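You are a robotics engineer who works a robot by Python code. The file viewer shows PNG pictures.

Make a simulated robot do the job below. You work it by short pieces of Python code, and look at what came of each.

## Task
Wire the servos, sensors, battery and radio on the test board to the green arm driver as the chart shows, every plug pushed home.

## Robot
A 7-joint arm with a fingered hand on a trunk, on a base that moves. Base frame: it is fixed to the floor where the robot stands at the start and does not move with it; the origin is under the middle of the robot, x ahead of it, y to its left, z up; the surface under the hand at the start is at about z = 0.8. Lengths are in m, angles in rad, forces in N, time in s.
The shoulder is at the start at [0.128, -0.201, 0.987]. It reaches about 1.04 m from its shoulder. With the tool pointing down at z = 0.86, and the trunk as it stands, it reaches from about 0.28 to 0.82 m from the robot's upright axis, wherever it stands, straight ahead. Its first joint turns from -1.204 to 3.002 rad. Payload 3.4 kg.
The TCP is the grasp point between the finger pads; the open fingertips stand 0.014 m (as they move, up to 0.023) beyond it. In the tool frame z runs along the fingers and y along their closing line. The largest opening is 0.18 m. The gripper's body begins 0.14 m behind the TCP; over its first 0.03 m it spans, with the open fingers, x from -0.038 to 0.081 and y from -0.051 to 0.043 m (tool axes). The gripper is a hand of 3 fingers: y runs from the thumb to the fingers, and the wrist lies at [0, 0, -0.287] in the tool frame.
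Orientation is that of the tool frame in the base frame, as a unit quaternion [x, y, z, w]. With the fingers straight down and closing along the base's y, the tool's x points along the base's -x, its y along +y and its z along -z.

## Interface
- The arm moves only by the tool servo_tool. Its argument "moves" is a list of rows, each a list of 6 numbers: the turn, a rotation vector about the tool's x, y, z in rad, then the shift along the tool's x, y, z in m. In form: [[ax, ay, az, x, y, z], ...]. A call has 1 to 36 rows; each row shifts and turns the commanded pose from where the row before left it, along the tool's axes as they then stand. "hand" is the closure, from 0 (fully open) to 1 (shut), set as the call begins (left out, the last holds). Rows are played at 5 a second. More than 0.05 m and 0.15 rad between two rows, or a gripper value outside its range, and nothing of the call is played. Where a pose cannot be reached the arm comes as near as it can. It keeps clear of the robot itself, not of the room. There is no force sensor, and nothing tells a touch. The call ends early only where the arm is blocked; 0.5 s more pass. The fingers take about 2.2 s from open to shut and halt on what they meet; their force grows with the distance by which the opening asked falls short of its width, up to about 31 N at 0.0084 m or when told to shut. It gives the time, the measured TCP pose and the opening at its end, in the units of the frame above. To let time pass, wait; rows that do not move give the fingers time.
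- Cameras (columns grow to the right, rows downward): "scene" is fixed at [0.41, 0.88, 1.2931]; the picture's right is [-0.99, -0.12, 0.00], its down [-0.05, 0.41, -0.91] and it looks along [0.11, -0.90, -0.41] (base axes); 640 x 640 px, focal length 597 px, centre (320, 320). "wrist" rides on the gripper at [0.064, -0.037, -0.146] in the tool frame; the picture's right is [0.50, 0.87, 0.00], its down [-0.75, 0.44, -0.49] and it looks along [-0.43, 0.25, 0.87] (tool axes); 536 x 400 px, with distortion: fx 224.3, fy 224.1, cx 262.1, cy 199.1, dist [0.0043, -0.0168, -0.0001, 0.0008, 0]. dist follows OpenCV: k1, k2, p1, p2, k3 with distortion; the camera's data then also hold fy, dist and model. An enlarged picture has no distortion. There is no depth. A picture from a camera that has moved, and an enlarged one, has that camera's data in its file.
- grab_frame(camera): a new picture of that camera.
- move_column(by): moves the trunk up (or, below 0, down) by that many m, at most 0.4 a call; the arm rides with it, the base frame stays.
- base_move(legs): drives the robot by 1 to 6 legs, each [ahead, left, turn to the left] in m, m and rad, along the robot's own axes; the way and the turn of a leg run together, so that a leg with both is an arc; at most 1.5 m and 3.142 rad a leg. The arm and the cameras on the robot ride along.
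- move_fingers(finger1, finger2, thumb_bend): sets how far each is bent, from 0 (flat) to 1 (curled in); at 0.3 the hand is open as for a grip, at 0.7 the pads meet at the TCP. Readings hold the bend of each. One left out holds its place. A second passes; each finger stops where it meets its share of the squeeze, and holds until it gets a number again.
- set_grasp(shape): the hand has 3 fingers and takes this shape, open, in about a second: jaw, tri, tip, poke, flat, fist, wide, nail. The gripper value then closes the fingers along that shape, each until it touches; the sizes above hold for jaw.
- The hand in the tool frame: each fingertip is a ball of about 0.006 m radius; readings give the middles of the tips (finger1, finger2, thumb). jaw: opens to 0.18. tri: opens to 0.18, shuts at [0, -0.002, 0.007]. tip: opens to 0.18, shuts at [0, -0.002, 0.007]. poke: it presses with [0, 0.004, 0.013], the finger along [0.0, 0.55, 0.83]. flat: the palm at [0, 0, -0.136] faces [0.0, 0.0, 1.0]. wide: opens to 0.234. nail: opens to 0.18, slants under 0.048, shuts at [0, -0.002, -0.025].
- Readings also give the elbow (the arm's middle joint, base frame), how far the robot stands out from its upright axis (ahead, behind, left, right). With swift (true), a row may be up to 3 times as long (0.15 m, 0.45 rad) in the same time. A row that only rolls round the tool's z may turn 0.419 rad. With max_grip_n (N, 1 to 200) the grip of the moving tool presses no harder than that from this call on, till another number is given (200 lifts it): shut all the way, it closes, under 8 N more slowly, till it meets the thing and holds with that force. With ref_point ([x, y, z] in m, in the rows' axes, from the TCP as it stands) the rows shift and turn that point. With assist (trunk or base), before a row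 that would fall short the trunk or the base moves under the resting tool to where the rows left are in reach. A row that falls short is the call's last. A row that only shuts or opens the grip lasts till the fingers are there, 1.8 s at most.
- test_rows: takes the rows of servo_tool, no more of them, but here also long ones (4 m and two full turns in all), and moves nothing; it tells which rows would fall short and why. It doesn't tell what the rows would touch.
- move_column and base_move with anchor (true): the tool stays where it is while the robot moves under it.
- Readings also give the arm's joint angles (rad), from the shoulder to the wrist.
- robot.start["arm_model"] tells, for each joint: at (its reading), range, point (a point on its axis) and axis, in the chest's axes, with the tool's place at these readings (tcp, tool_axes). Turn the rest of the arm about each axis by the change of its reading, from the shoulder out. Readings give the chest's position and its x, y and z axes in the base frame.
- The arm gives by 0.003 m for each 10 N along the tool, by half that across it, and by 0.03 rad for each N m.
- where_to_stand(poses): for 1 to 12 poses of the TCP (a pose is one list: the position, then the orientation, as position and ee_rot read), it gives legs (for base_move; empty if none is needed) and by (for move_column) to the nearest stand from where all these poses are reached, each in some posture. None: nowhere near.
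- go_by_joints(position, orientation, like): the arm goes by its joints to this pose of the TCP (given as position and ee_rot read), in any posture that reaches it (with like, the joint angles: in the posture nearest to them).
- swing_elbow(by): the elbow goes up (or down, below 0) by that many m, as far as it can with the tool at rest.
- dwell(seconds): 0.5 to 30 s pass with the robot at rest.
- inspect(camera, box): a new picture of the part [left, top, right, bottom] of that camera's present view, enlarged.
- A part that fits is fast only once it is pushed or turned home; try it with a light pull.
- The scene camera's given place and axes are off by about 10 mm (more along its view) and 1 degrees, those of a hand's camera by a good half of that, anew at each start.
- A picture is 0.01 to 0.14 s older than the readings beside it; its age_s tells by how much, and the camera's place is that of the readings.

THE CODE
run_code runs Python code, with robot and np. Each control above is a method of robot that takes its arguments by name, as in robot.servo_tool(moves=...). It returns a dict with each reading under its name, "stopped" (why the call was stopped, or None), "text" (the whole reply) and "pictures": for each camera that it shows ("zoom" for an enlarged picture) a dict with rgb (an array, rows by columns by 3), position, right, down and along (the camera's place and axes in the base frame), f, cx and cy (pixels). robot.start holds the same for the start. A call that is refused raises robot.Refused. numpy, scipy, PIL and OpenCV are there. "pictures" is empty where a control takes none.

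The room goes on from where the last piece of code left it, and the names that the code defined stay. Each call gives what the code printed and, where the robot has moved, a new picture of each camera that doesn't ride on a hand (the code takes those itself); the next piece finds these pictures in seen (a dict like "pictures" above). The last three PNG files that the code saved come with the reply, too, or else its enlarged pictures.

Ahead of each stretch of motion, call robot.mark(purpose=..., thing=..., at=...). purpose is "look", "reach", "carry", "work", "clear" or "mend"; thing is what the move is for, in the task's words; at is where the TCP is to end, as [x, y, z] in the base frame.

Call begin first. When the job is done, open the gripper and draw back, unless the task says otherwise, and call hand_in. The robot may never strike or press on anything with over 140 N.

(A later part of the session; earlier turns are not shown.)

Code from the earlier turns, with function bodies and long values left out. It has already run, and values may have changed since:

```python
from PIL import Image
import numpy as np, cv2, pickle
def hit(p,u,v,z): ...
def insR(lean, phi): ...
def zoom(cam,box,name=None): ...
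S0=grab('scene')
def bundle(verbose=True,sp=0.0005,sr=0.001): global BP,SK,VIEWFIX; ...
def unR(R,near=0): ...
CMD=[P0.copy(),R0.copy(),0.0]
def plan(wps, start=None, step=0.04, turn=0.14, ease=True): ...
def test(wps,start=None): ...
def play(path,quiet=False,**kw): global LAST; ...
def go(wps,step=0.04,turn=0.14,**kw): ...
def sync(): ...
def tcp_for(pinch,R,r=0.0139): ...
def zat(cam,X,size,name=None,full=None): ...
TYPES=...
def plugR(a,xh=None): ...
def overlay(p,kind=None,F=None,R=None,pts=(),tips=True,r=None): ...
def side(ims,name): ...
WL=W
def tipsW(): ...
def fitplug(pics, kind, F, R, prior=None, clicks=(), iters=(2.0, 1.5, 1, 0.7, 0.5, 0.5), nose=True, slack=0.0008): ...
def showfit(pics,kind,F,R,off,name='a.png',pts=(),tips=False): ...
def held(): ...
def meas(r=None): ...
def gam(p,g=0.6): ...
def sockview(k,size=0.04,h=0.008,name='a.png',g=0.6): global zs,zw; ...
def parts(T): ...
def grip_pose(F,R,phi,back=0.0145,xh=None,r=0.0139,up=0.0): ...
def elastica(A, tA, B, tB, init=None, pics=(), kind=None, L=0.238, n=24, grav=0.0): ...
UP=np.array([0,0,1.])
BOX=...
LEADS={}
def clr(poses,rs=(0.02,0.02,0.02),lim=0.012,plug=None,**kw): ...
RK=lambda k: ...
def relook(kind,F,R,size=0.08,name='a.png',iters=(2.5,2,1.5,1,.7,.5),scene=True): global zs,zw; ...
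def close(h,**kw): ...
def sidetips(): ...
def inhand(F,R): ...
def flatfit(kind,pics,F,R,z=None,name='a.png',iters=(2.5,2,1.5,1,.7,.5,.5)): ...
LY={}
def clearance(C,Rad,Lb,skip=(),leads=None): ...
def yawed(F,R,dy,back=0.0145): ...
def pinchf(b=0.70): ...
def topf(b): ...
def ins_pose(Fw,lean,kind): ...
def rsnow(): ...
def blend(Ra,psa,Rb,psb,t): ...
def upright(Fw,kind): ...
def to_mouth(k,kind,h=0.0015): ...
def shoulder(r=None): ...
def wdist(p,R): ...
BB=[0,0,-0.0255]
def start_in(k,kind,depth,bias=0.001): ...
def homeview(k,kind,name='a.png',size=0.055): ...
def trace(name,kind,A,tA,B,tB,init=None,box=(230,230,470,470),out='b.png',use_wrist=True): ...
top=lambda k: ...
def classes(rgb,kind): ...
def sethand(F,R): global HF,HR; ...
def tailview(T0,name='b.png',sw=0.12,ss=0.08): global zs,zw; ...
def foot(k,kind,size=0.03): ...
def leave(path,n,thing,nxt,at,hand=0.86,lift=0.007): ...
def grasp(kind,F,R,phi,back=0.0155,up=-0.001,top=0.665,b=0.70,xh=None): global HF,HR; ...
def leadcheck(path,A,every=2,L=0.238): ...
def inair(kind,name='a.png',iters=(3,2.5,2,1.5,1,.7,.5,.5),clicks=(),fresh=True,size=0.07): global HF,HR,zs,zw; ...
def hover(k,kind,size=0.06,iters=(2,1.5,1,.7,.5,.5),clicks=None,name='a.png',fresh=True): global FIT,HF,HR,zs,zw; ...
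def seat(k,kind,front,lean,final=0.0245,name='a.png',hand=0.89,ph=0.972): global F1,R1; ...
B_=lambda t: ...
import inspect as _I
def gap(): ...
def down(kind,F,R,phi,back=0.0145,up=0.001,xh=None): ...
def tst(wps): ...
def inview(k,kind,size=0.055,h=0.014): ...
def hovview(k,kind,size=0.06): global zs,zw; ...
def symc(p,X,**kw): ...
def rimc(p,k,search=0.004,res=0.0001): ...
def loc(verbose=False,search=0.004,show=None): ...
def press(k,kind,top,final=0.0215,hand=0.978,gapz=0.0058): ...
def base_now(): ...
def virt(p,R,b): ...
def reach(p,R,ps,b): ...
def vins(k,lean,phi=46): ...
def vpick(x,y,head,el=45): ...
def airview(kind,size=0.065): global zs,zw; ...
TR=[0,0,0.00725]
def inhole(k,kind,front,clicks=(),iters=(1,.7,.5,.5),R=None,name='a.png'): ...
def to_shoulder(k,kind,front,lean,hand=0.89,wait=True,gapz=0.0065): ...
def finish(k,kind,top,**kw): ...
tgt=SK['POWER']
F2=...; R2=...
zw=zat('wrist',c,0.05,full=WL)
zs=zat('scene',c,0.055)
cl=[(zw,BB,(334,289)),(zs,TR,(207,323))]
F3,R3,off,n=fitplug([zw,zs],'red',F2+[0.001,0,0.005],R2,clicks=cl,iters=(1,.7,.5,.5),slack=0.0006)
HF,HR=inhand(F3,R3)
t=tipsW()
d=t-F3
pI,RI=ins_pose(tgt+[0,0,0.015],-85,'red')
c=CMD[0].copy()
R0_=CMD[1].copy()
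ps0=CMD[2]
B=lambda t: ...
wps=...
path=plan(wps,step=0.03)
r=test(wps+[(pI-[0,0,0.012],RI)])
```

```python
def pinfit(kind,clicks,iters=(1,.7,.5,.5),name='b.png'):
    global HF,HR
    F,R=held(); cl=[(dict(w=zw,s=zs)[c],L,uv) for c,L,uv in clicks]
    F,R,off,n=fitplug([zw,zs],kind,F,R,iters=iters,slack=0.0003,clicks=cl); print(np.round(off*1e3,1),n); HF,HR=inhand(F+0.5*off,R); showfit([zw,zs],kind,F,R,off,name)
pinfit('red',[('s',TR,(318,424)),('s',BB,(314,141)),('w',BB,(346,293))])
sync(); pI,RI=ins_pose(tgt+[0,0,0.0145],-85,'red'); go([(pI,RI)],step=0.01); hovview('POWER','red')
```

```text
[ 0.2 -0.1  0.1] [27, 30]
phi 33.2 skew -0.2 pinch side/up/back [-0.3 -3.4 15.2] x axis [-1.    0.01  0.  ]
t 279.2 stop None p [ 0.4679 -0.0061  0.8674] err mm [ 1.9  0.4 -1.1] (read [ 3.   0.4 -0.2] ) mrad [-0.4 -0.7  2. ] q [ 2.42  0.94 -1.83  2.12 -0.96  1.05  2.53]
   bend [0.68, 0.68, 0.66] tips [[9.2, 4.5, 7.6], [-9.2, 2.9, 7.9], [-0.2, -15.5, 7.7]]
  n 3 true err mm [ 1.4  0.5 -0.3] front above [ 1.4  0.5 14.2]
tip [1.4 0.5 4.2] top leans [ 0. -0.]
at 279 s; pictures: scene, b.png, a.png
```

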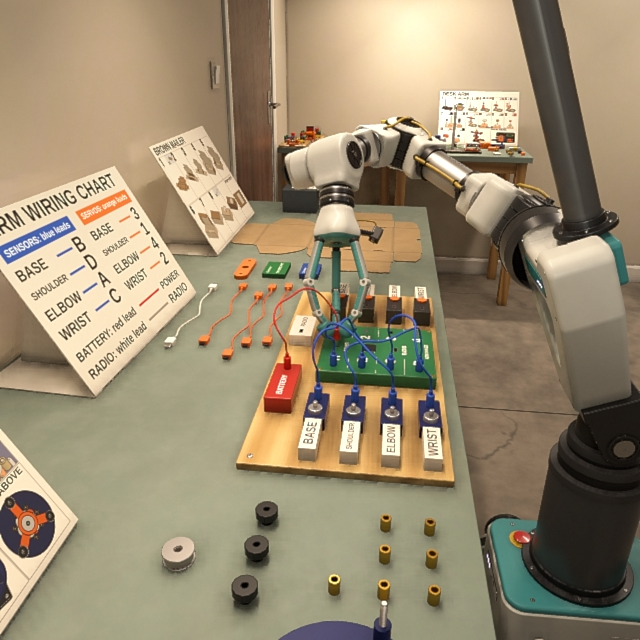

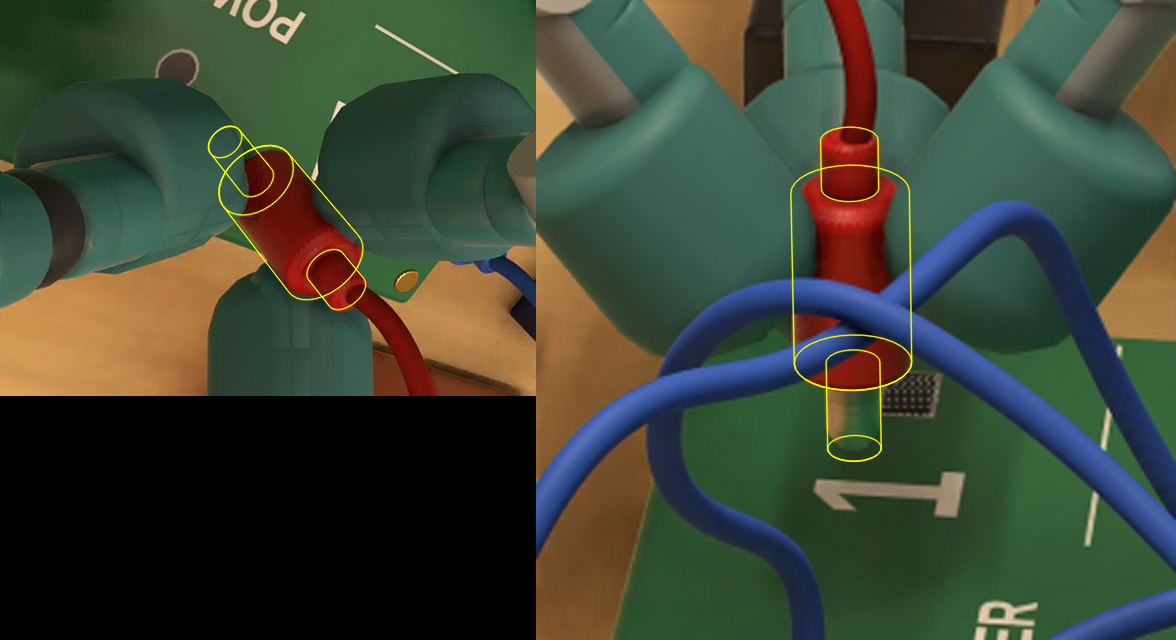

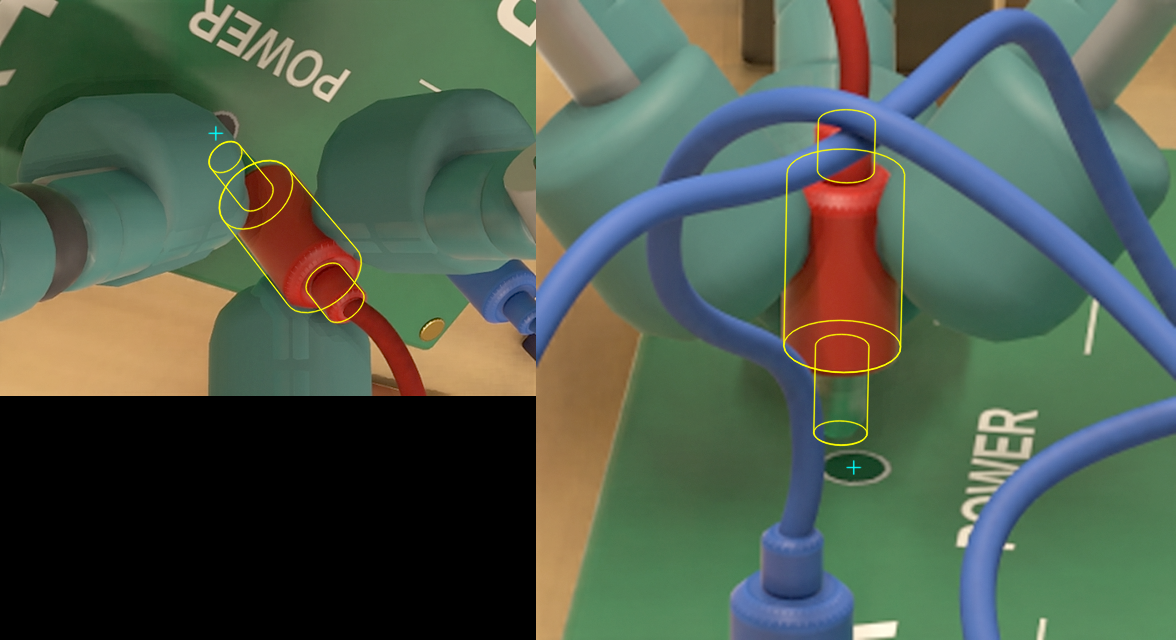

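```python
robot.mark(purpose='work',thing='red lead plug into the POWER socket',at=(CMD[0]+[-0.001,0,-0.0105]).tolist())
start_in('POWER','red',0.006,bias=0.0); inview('POWER','red')
```

```text
t 280.4 stop None p [ 0.4679 -0.0069  0.8609] err mm [ 1.8 -0.4  2.8] (read [ 2.3 -0.4  1.9] ) mrad [ 1.2  0.5 -3.4] q [ 2.43  0.95 -1.86  2.14 -0.96  1.03  2.52]
   bend [0.68, 0.68, 0.66] tips [[9.4, 4.7, 8.2], [-9.0, 3.5, 8.1], [-0.2, -15.5, 7.7]]
  n 3 true err mm [ 0.2 -0.1  1.8] front above [ 0.2 -0.2  5.8]
front [ 0.2 -0.2  5.8]
at 280 s; pictures: scene, a.png
```

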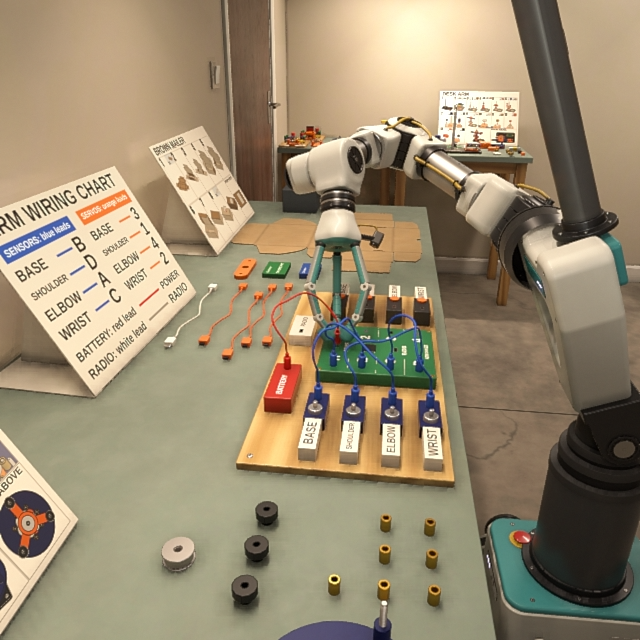

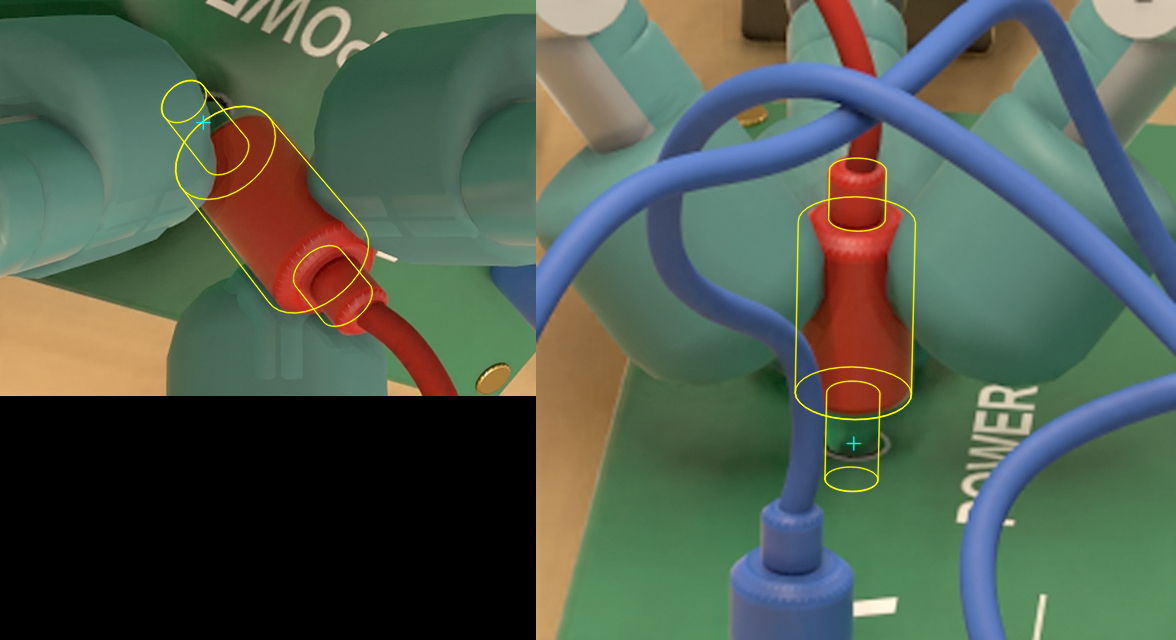

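```python
Rv=insR(-102,0); r=test([(SK['POWER']+[0,0,0.04],Rv,-12),(SK['POWER']+[0,0,0.02],Rv,-12)]); print(r)
robot.mark(purpose='work',thing='press red plug home in the POWER socket',at=(SK['POWER']+[0,0,0.03]).tolist())
to_shoulder('POWER','red',0.0066,-102 if 'every' in r[1] else -92); loc(); sockview('POWER',size=0.06,h=0.016); F1,R1=inhole('POWER','red',0.0066)
```

```text
(2, 'every row is in reach')
t 282.6 stop None p [ 0.4674 -0.0026  0.8749] err mm [ 2.  -0.1  0.4] (read [ 1.1 -2.7  0.4] ) mrad [-0.6  2.2 -3.3] q [ 2.75  0.45 -2.03  1.96 -0.91  1.31  3.02]
   bend [0.65, 0.65, 0.66] tips [[14.7, 9.1, 6.7], [-14.2, 7.9, 7.3], [0.5, -16.3, 7.9]]
  n 7 true err mm [ 0.6 -1.5 -0.9] front above [-1.2 -8.7 20.5]
front [ 1.1 -0.3  6.5] top leans deg [ 6.6 -1.8] yaw 0.0 [61, 77] [ 0.2 -0.   0.1]
at 283 s; pictures: scene, a.png
```

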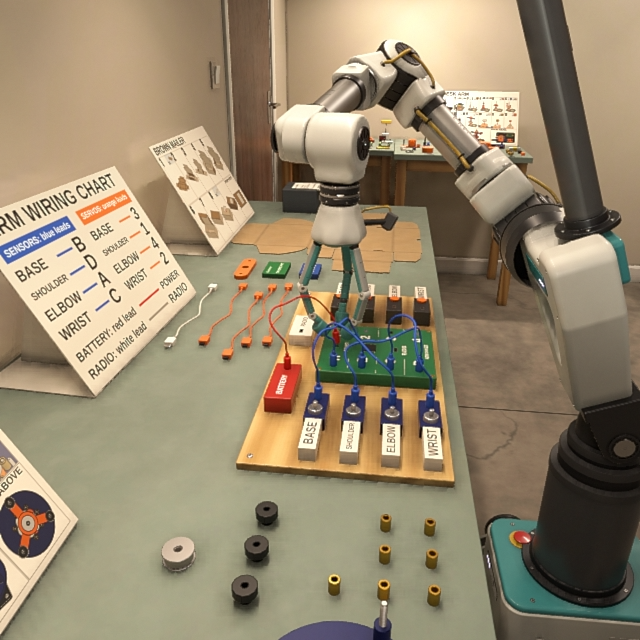

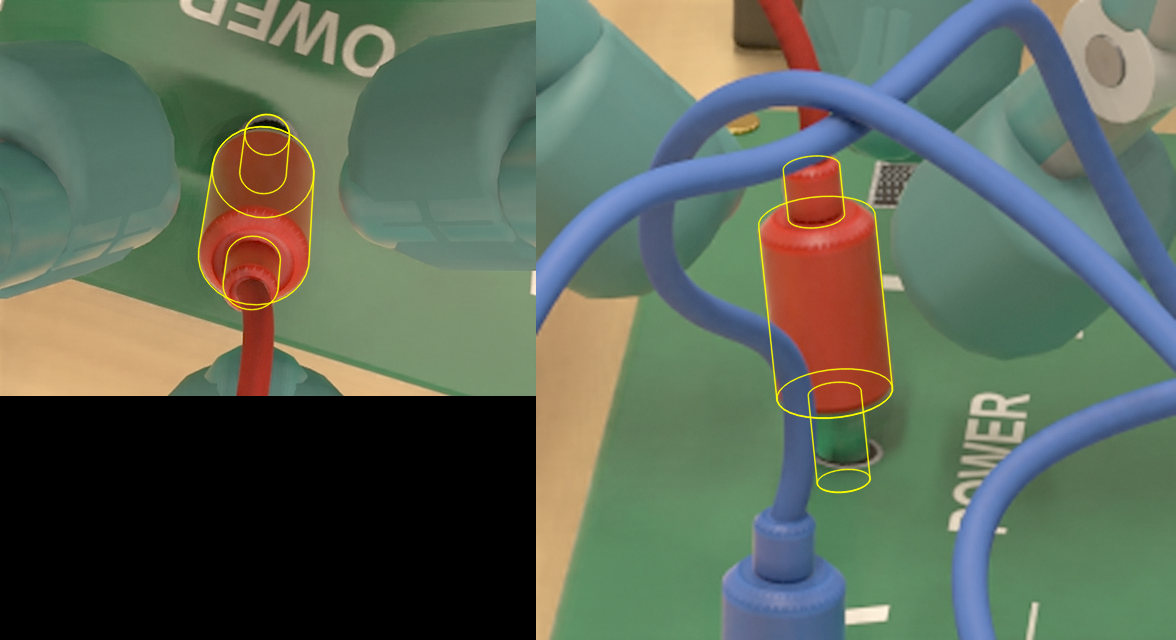

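```python
def press(k,kind,top,final=0.0215,hand=0.978,gapz=0.0058,aim=(0,0)):
    sync(); c=CMD[0].copy(); R=CMD[1]; ps=CMD[2]; need=top[2]+gapz+0.0073
    a=np.array([top[0],top[1],need]); e=np.array([*(SK[k][:2]+aim),SK[k][2]+final]); b=np.r_[e[:2],need-0.003]
    if need-c[2]>0.0008: play([(a,R,ps)],quiet=True)
    n=int(np.ceil((b[2]-e[2])/0.004))
    play([(a,R,ps),(a,R,ps),(b,R,ps)]+[(b+(e-b)*(i+1)/n,R,ps) for i in range(n)],hand=hand)
finish('POWER','red',F1-0.02*R1[:,2]+[-0.0005,0,0.0004],final=0.0215,hand=0.978)
```

```text
t 284.3 stop None p [ 0.4658 -0.0014  0.8631] err mm [0.3 1.2 7.2] (read [1.3 2.  7.5] ) mrad [ 1.5 -6.1 -2.1] q [ 2.76  0.43 -2.07  1.97 -0.9   1.26  3.02]
   bend [0.7, 0.69, 0.69] tips [[5.1, 3.1, 6.8], [-7.1, 3.8, 5.4], [0.1, -6.8, 5.5]]
  n 7 true err mm [-0.7  1.2  6.5] front above [-2.5 -6.   9.4]
tcp over socket [-0.7  1.2 28. ]
at 284 s; pictures: scene, a.png, c.png
```

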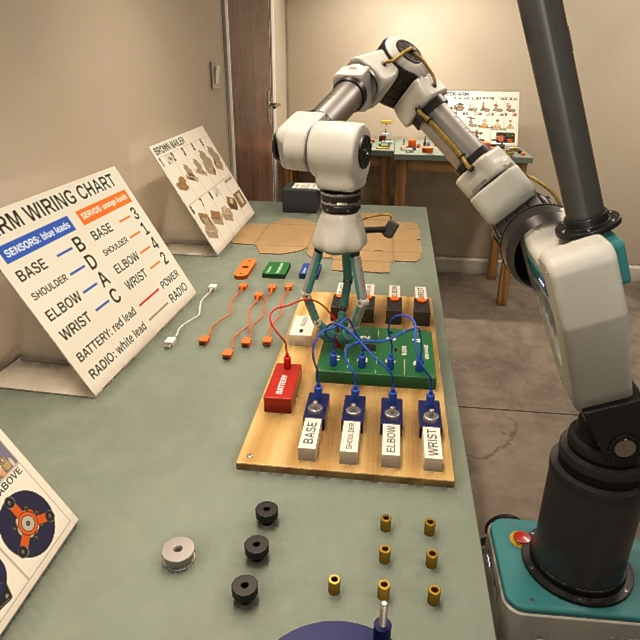

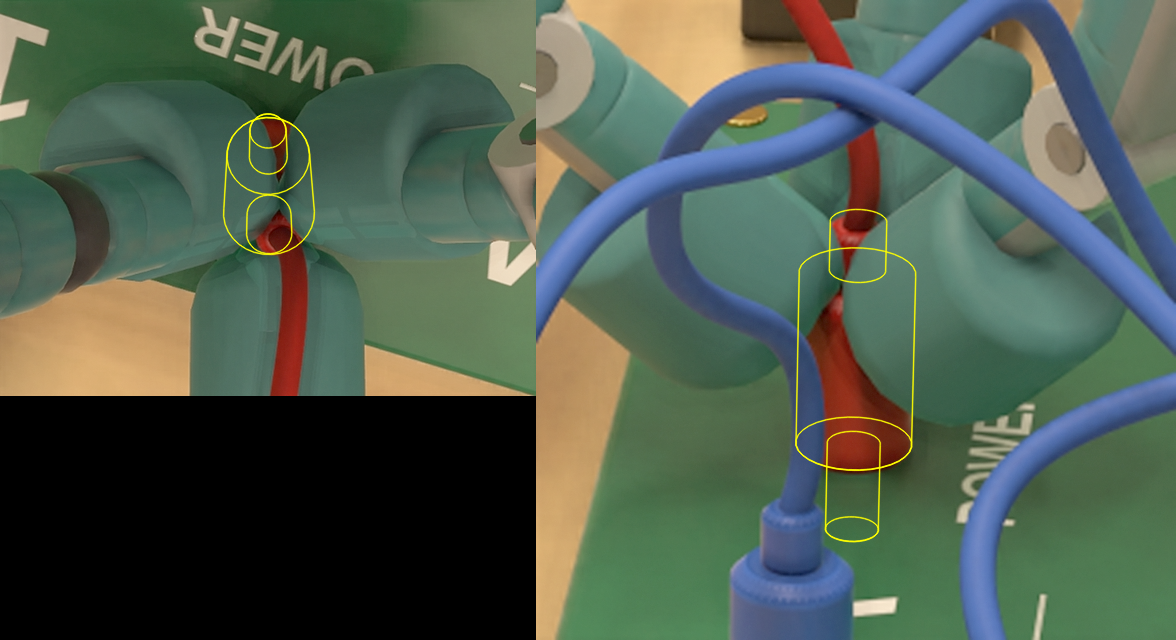

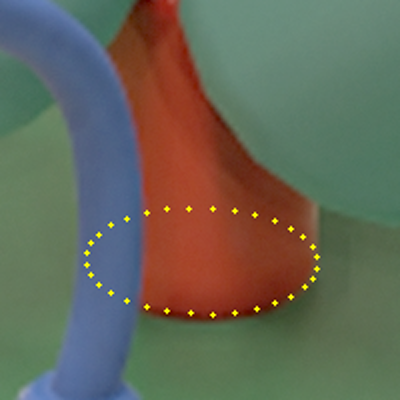

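```python
Tn=hit(S0,170,341,0.8045); Tf=hit(S0,213,286,0.8045); print(Tn,Tf)
zsn=zat('scene',Tn,0.05); zsf=zat('scene',Tf,0.05); side([zsn['rgb'],zsf['rgb']],'a.png')
Image.fromarray(WL['rgb']).resize((1072,800),Image.BICUBIC).save('b.png')
zo=zat('scene',LY['o3n'][1],0.05); zo2=zat('scene',LY['o1n'][1],0.05); side([zo['rgb'],zo2['rgb']],'c.png')
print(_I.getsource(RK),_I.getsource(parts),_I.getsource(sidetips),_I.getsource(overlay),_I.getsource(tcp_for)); print({k:SK[k].round(4).tolist() for k in SK}); print(BOX)
```

```text
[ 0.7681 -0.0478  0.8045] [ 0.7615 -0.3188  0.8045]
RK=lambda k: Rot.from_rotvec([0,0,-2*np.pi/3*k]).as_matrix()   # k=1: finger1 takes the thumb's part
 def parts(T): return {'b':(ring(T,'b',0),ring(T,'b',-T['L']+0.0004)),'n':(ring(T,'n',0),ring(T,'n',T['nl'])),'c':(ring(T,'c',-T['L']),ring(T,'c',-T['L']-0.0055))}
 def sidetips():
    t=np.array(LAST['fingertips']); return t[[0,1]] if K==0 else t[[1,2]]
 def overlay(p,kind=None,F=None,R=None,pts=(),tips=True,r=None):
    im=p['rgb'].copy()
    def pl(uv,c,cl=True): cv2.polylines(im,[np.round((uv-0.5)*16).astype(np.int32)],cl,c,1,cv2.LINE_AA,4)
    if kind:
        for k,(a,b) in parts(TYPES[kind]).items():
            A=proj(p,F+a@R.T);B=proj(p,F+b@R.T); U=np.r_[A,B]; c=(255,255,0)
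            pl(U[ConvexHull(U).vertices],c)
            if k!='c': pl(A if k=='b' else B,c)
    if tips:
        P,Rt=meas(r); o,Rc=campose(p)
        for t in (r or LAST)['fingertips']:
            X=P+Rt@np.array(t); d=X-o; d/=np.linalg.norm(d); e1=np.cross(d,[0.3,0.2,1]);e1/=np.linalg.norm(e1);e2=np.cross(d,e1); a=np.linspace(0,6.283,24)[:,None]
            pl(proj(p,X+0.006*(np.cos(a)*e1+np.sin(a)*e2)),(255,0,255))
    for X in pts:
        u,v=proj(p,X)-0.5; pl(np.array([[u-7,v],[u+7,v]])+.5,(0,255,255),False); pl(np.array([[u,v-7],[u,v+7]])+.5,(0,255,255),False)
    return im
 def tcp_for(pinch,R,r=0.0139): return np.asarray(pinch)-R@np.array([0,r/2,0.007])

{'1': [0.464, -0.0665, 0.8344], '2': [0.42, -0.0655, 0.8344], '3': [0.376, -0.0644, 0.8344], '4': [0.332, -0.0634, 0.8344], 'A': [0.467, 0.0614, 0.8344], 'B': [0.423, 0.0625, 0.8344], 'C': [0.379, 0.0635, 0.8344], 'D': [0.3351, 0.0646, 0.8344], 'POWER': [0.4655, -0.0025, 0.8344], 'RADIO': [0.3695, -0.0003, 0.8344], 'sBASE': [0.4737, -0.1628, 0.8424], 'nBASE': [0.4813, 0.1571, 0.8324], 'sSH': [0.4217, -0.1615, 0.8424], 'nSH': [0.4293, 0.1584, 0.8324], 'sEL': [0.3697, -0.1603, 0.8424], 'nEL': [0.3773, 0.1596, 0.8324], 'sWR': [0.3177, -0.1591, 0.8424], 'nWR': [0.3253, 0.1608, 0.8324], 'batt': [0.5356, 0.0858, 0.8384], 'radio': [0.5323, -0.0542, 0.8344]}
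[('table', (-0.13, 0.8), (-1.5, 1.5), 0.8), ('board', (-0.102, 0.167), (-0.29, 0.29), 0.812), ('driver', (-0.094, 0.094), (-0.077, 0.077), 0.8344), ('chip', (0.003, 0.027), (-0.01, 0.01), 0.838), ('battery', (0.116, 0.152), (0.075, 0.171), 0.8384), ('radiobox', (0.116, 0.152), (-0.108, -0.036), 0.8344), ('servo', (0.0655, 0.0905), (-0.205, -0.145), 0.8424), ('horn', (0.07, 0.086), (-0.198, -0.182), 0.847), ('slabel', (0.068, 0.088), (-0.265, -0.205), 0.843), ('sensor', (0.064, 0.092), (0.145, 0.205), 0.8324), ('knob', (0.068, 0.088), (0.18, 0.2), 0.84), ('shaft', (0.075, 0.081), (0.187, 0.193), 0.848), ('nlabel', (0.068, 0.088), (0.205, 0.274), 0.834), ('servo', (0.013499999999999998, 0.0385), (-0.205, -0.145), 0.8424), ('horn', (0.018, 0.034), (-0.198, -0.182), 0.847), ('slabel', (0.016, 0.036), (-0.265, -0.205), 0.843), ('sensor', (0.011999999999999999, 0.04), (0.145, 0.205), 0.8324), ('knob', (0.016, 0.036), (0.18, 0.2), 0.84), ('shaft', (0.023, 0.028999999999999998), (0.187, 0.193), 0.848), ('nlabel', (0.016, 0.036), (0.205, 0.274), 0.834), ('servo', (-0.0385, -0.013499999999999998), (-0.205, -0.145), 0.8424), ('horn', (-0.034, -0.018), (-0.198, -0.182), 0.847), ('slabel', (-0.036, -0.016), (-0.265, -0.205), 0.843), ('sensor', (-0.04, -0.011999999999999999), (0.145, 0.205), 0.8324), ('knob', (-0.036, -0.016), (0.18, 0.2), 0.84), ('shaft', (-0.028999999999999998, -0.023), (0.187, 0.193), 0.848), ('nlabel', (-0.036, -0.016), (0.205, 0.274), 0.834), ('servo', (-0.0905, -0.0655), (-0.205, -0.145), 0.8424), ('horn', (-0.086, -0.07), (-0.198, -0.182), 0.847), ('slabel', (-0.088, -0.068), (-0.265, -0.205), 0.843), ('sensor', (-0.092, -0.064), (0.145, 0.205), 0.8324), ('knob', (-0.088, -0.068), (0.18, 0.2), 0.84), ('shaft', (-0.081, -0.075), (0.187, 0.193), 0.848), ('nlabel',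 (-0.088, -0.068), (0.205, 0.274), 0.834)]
at 284 s; pictures: a.png, b.png, c.png
```

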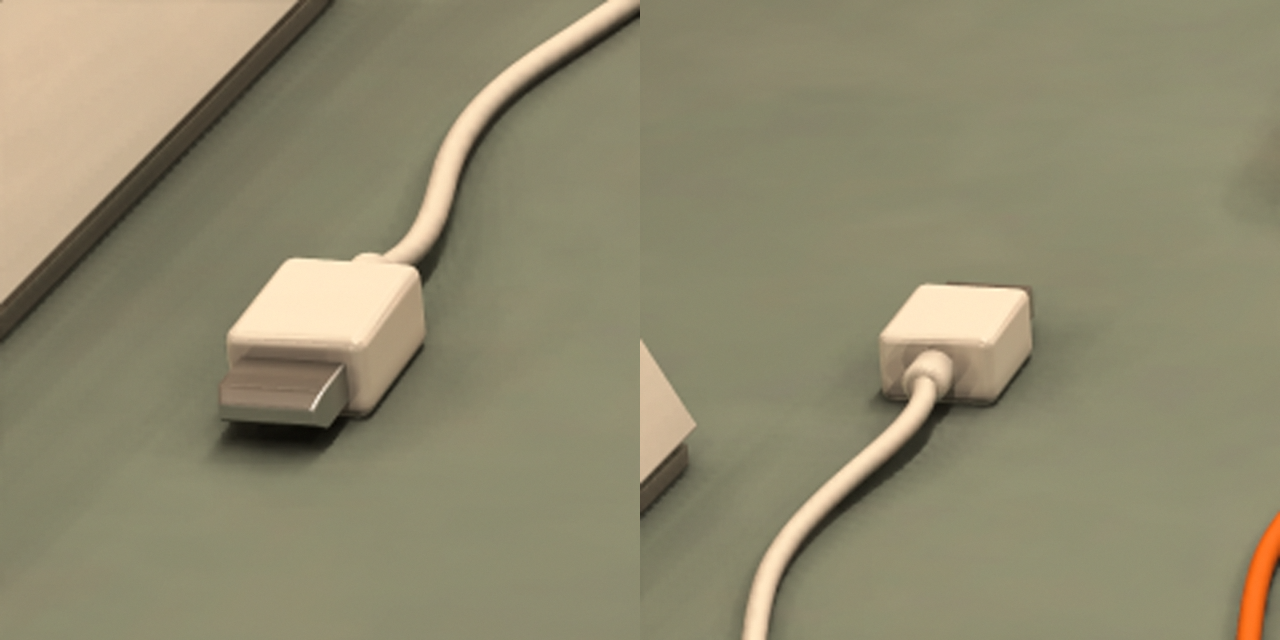

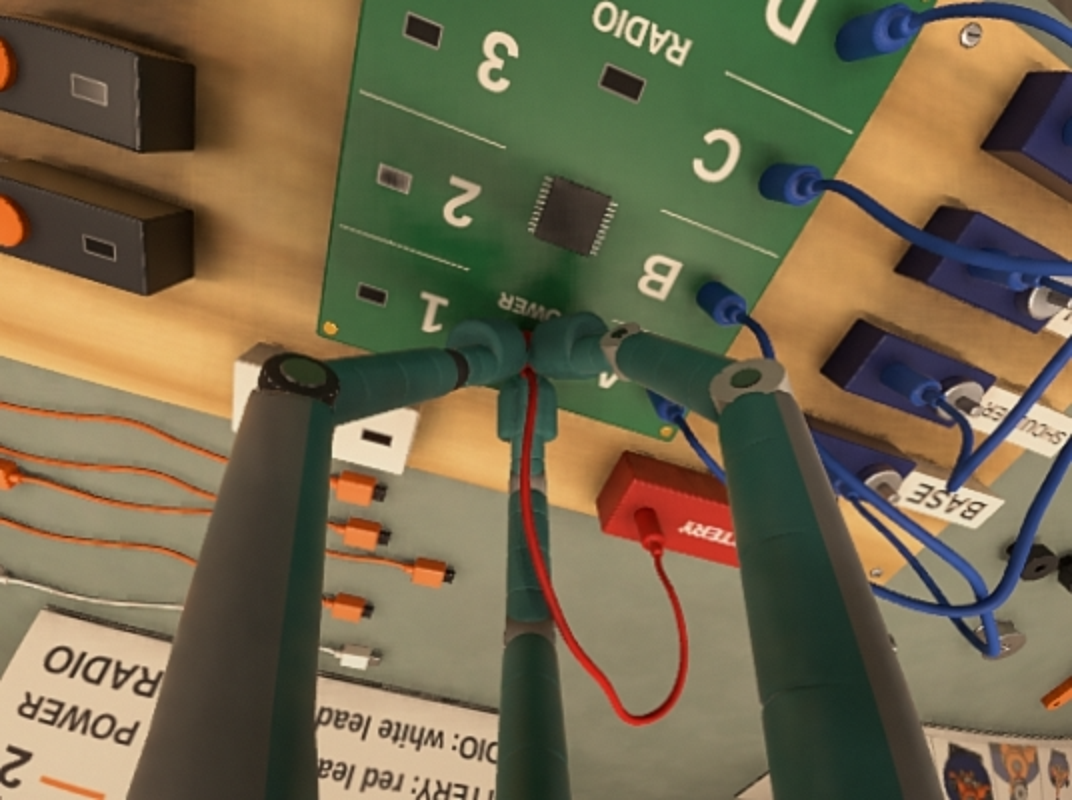

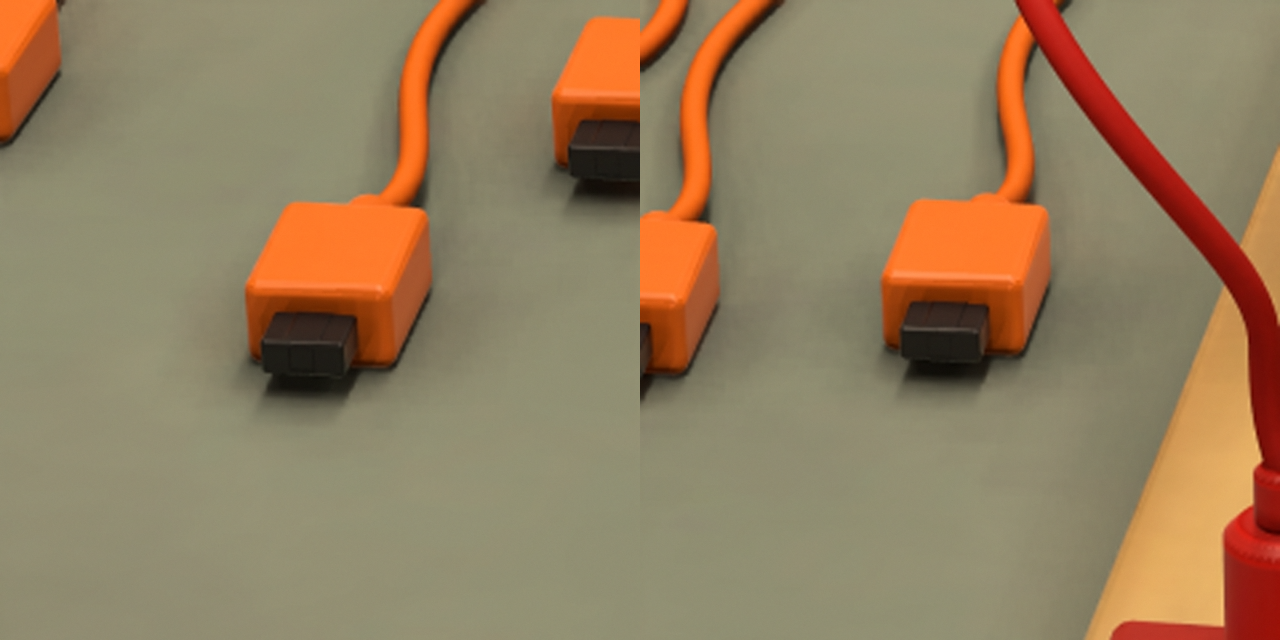

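```python
Fwn,Rwn=flatfit('white',[zsn],hit(zsn,293,381,0.8048),plugR([0,1,0]),name=None,iters=(2,1.5,1,.7,.5))
Fwf,Rwf=flatfit('white',[zsf],hit(zsf,335,322,0.8048),plugR([0,-1,0]),name=None,iters=(2,1.5,1,.7,.5))
Fo,Ro=flatfit('orange',[zo],*LY['o3n'][1:],name=None); Fo1,Ro1=flatfit('orange',[zo2],*LY['o1n'][1:],name=None)
side([overlay(zsn,'white',Fwn,Rwn,tips=False),overlay(zsf,'white',Fwf,Rwf,tips=False)],'a.png')
side([overlay(zo,'orange',Fo,Ro,tips=False),overlay(zo2,'orange',Fo1,Ro1,tips=False)],'b.png')
side([(np.repeat(classes(p['rgb'],'white')[1][...,None],3,2)*255).astype(np.uint8) for p in (zsn,zsf)],'c.png')
```

```text
F [ 0.7653 -0.0332  0.8048] head 92.3 off [-0. -0. -0.] [94]
F [ 0.7598 -0.3191  0.8048] head -88.0 off [ 0. -0. -0.] [41]
F [0.6533 0.0003 0.8048] head 93.0 off [-0.   0.  -0.2] [106]
F [ 0.5946 -0.0559  0.8048] head 92.0 off [ 0.   0.  -0.1] [102]
at 284 s; pictures: a.png, b.png, c.png
```

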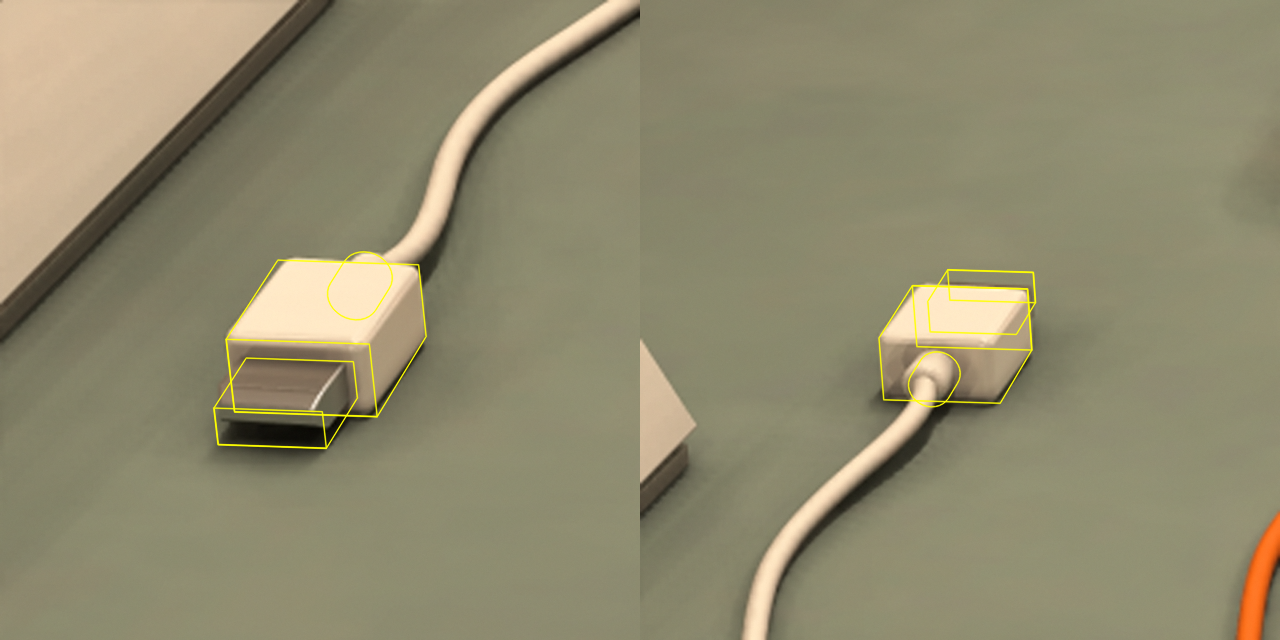

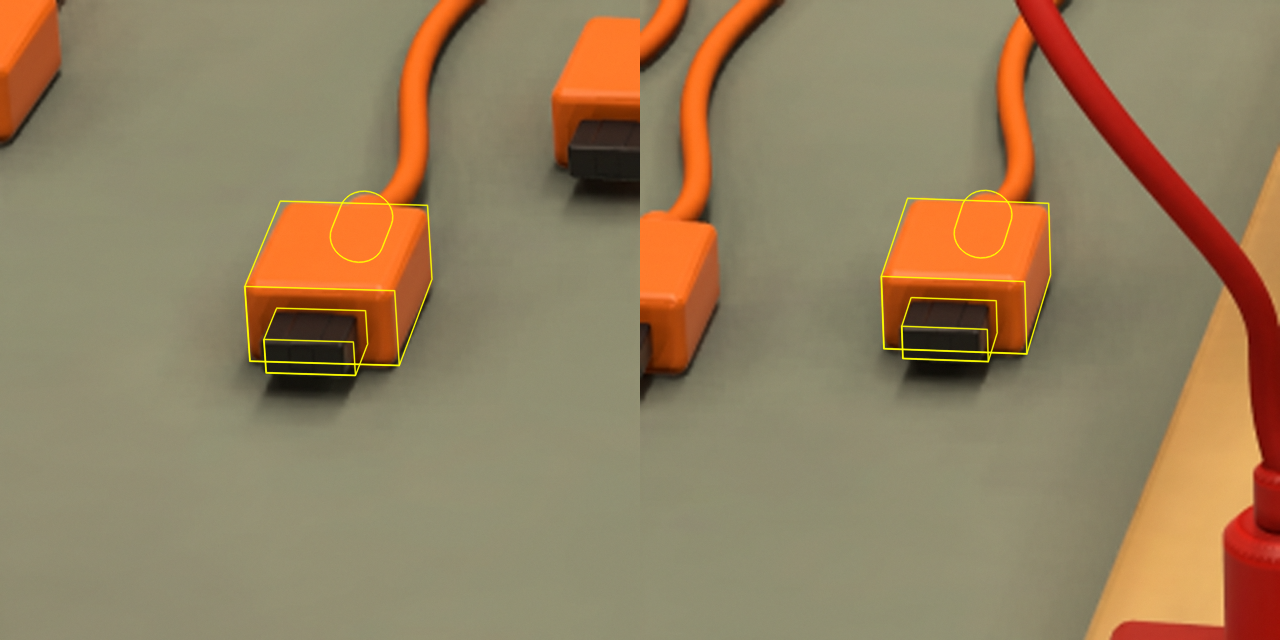

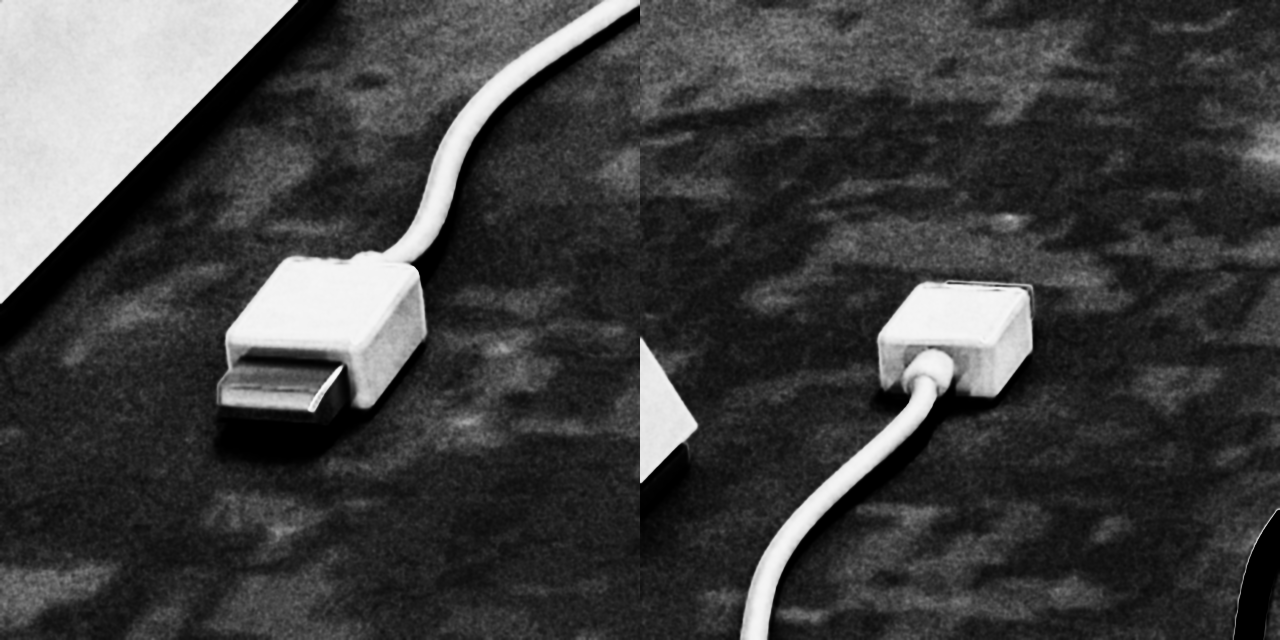

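```python
TYPES['white'].update(nl=0.010); TYPES['orange'].update(nw=0.009,nl=0.008)
print(hit(zsf,55,428,0.803),hit(zsn,0,305,0.803),hit(zsn,300,0,0.803),hit(zsf,0,335,0.81))
hd=lambda h:plugR([np.cos(np.radians(h)),np.sin(np.radians(h)),0])
for h,ph in ((-91.4,43),(-91.4,52),(-80,43),(-80,50),(-75,48)):
    K=1; p_,R_=grip_pose(Fwf,hd(h),ph,back=0.0145,r=0.016,up=0.002); R_=R_@RK(K); print('far',h,ph,clr([(p_,R_)],rs=(0.021,0.021,0.021),lim=0.02),round(np.degrees(unR(R_,2)[1])),round(wdist(p_,R_),3))
K=0; p_,R_=grip_pose(Fwn,hd(88.6),43,back=0.0145,r=0.016,up=0.002); print('near',clr([(p_,R_)],rs=(0.021,0.021,0.021),lim=0.02))
p_,R_,_=vins('radio',180); print(test([(p_+[0.05,0,0.1],R_@RK(1),30),(p_,R_@RK(1),30)]),test([(p_+[0.05,0,0.1],R_,270),(p_,R_,270)]),clr([(p_,R_)],rs=(0.015,0.015,0.016),lim=0.02))
```

```text
[ 0.7875 -0.2799  0.803 ] [ 0.8061 -0.0503  0.803 ] [ 0.7993 -0.1333  0.803 ] [ 0.7989 -0.2949  0.81  ]
far -91.4 43 {'table': (-1.2, 'f1.0', 0), 'chart': (-5.5, 'f2.1', 0)} 119 0.644
far -91.4 52 {'table': (-0.9, 'f1.0', 0), 'chart': (-2.8, 'f2.1', 0)} 119 0.64
far -80 43 {'table': (-1.2, 'f1.0', 0), 'chart': (2.9, 'f2.1', 0)} 130 0.6
far -80 50 {'table': (-1.0, 'f1.0', 0), 'chart': (4.8, 'f2.1', 0)} 130 0.602
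far -75 48 {'table': (-1.1, 'f1.0', 0), 'chart': (8.2, 'f2.1', 0)} 135 0.583
near {'table': (-1.2, 'f0.0', 0), 'chart': (3.5, 'f0.1', 0), 'o4n': (10.6, 'f1.1', 0)}
(4, 'every row is in reach') (14, 'every row is in reach') {'driver': (1.3, 'f2.1', 0), 'radiobox': (-0.2, 'f2.0', 0)}
at 284 s; pictures: scene
```

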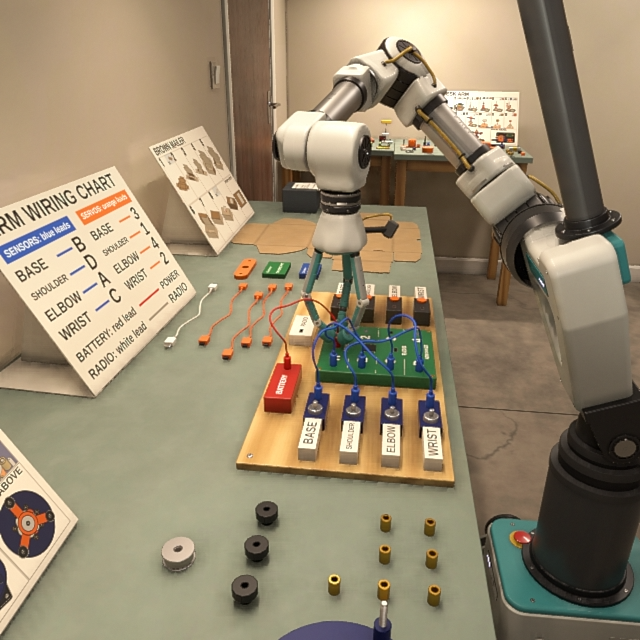

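```python
K=0; tgt=SK['radio']; LEADS['red']=elastica(top('batt'),UP,top('POWER'),UP); LY['wf']=('white',Fwf,hd(-91.4))
Rwn=hd(88.6); pG,RG=grip_pose(Fwn,hd(86),44,back=0.0148,r=0.0145,up=0.0025); psG=np.degrees(unR(RG,3)[1])
c=meas()[0]; B=lambda t:blend(CMD[1],CMD[2],RG,np.radians(psG),t)
wps=[(c+[-0.002,-0.014,0.035],CMD[1]),(np.array([0.49,-0.06,0.935]),*B(0.1)),(np.array([0.62,-0.075,0.93]),*B(0.55)),(np.array([0.735,-0.055,0.88]),*B(0.93)),(pG+[0,0,0.02],RG,psG)]
path=plan(wps,start=(c+[0,0,0.006],CMD[1],CMD[2]),turn=0.148); r=test(wps); print(len(path),r); print(clr(path[1:]+[(pG,RG)],rs=(0.021,0.021,0.021),lim=0.02))
if 'every row' in r[1]:
    leave(path,3,'red plug in the POWER socket','plug of the white radio lead',pG,hand=0.845,lift=0.011)
    Fwn,Rwn=relook('white',Fwn,Rwn,iters=(3,2.5,2,1.5,1,.7,.5),size=0.07)
    Image.fromarray(np.hstack([foot('POWER','red'),foot('batt','red'),foot('A','blue')])).save('c.png')
```

```text
25 (9, 'every row is in reach')
{'lead red': (19.0, 'f0.0', 0), 'table': (-1.2, 'f0.0', 24), 'chart': (5.5, 'f0.1', 24), 'o4n': (8.8, 'f1.1', 24)}
t 290.7 stop None p [ 0.7634 -0.0469  0.8393] err mm [-0.9  1.   1.9] (read [0.7 1.1 2.6] ) mrad [-1.9 -3.7 -1.2] q [ 1.86  0.71 -1.38  1.21 -0.99  1.25 -1.1 ]
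   bend [0.64, 0.64, 0.64] tips [[18.2, 10.5, 7.6], [-18.1, 9.2, 7.3], [0.0, -21.0, 7.9]]
  n 1 true err mm [-0.6  1.4  1.7] front above [233.   26.1  -3. ]
F [ 0.7661 -0.0331  0.8042] moved [ 0.8  0.  -0.6] head 89.2 pitch down 1.6 x [-0.9998  0.0137 -0.0166] off [-0.4 -0.2  0.1] [43, 72]
at 291 s; pictures: scene, a.png, c.png
```

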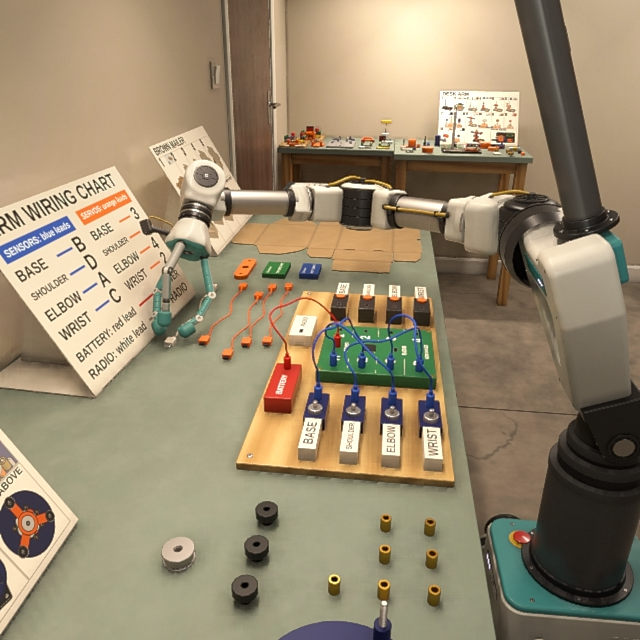

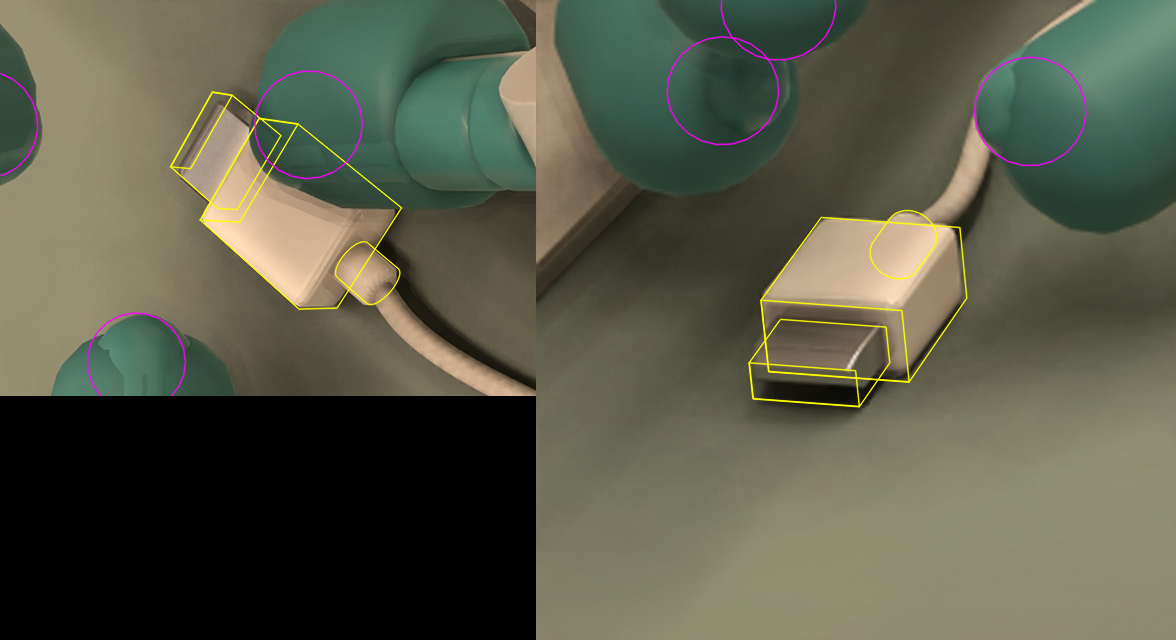

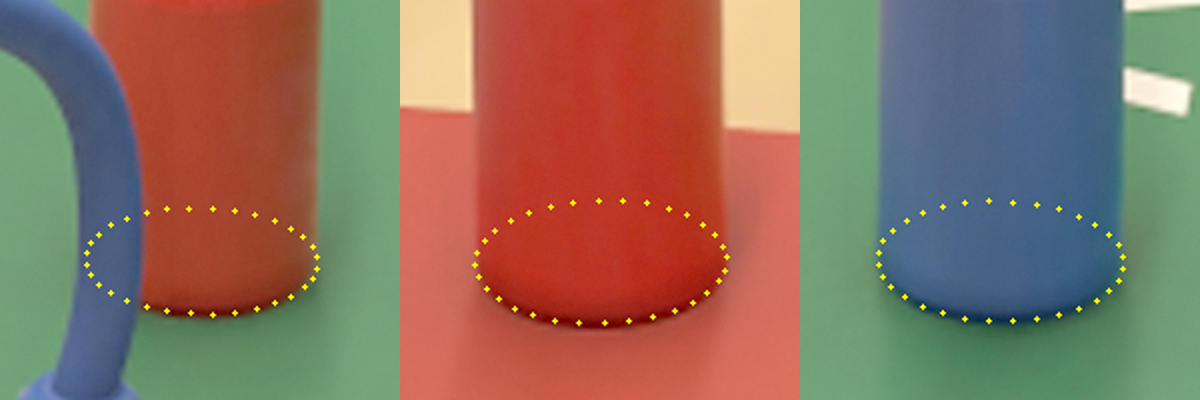

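```python
Fwn[2]=0.8046; Fy,Ry=yawed(Fwn,hd(89),-2.5)
F3,R3=down('white',Fy,Ry,44,back=0.0148,up=0.0018); print(clr([meas()],rs=rsnow(),lim=0.012))
```

```text
t 292.1 stop None p [ 0.7651 -0.049   0.8178] err mm [-0.7 -1.7  0.8] (read [-0.4 -1.   2.5] ) mrad [-2.4  1.3 -1.6] q [ 1.85  0.71 -1.42  1.19 -0.97  1.24 -1.14]
   bend [0.66, 0.64, 0.64] tips [[14.6, 6.5, 7.1], [-17.9, 8.8, 7.2], [0.0, -21.0, 7.9]]
  n 1 true err mm [-0.6 -1.5  0.7] front above [234.4  23.8 -24.3]
F [ 0.7664 -0.0329  0.8045] moved [-0.3  0.3 -0.1] head 88.1 pitch down 1.8 x [-0.9994  0.0335  0.0031] off [-0. -0.  0.] [25, 57]
to go mm [ 0.3  1.7 -0.7] tips z [0.8081 0.8064 0.8273]
{'table': (-0.5, 'f1.0', 0), 'chart': (9.3, 'f0.1', 0), 'o4n': (11.1, 'f1.1', 0)}
at 292 s; pictures: scene, a.png
```

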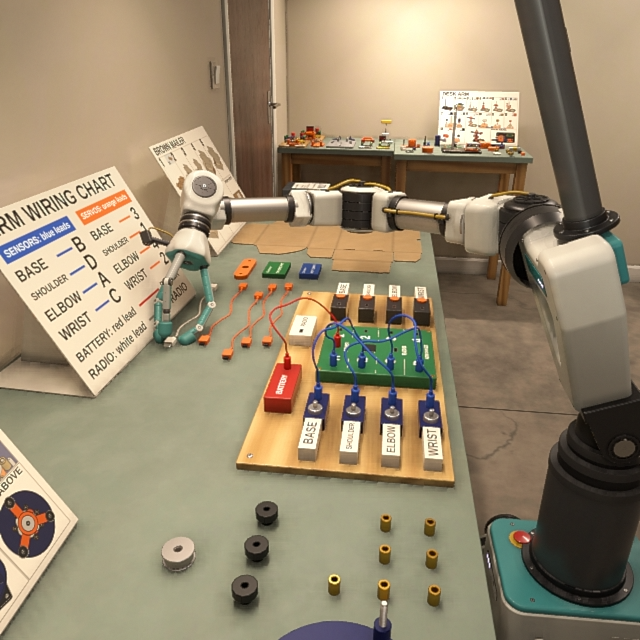

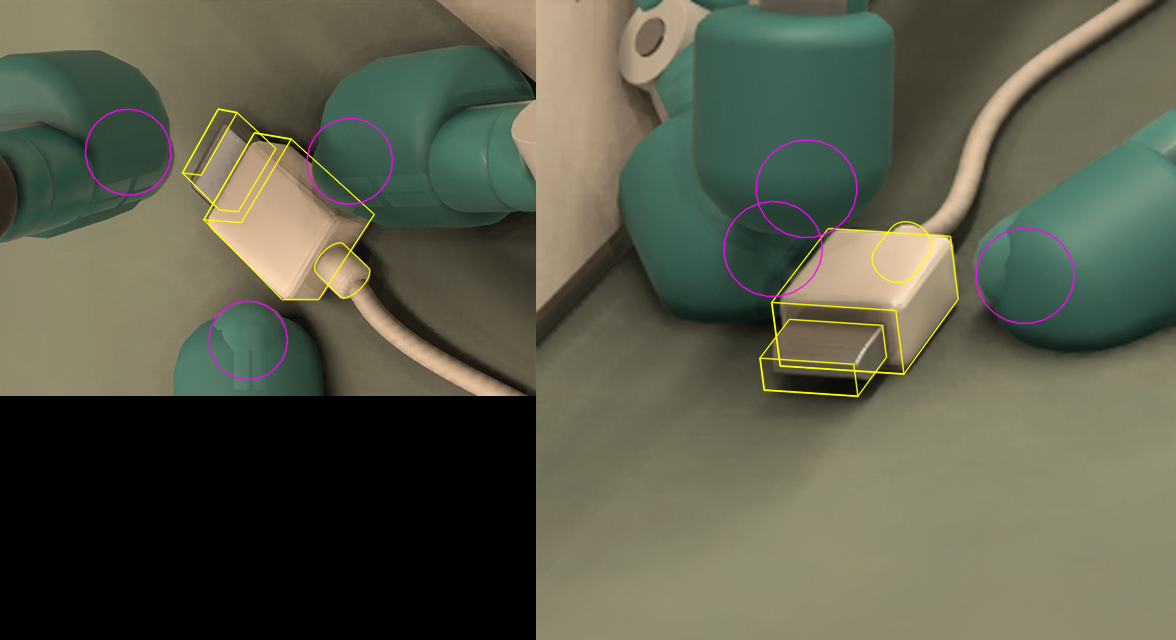

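```python
a=zoom('scene',[120,270,220,370]); b=zat('scene',Tf,0.05); side([a['rgb'],b['rgb']],'a.png')
Image.fromarray(WL['rgb']).resize((1072,800),Image.BICUBIC).save('b.png')
g0=cv2.cvtColor(zsf['rgb'][300:520,:90],cv2.COLOR_RGB2GRAY).astype(np.float32); g1=cv2.cvtColor(b['rgb'][300:520,:90],cv2.COLOR_RGB2GRAY).astype(np.float32); print(cv2.phaseCorrelate(g0,g1))
```

```text
((-0.3878466302632617, 0.5206726085360884), 0.5753247538437078)
at 292 s; pictures: a.png, b.png
```

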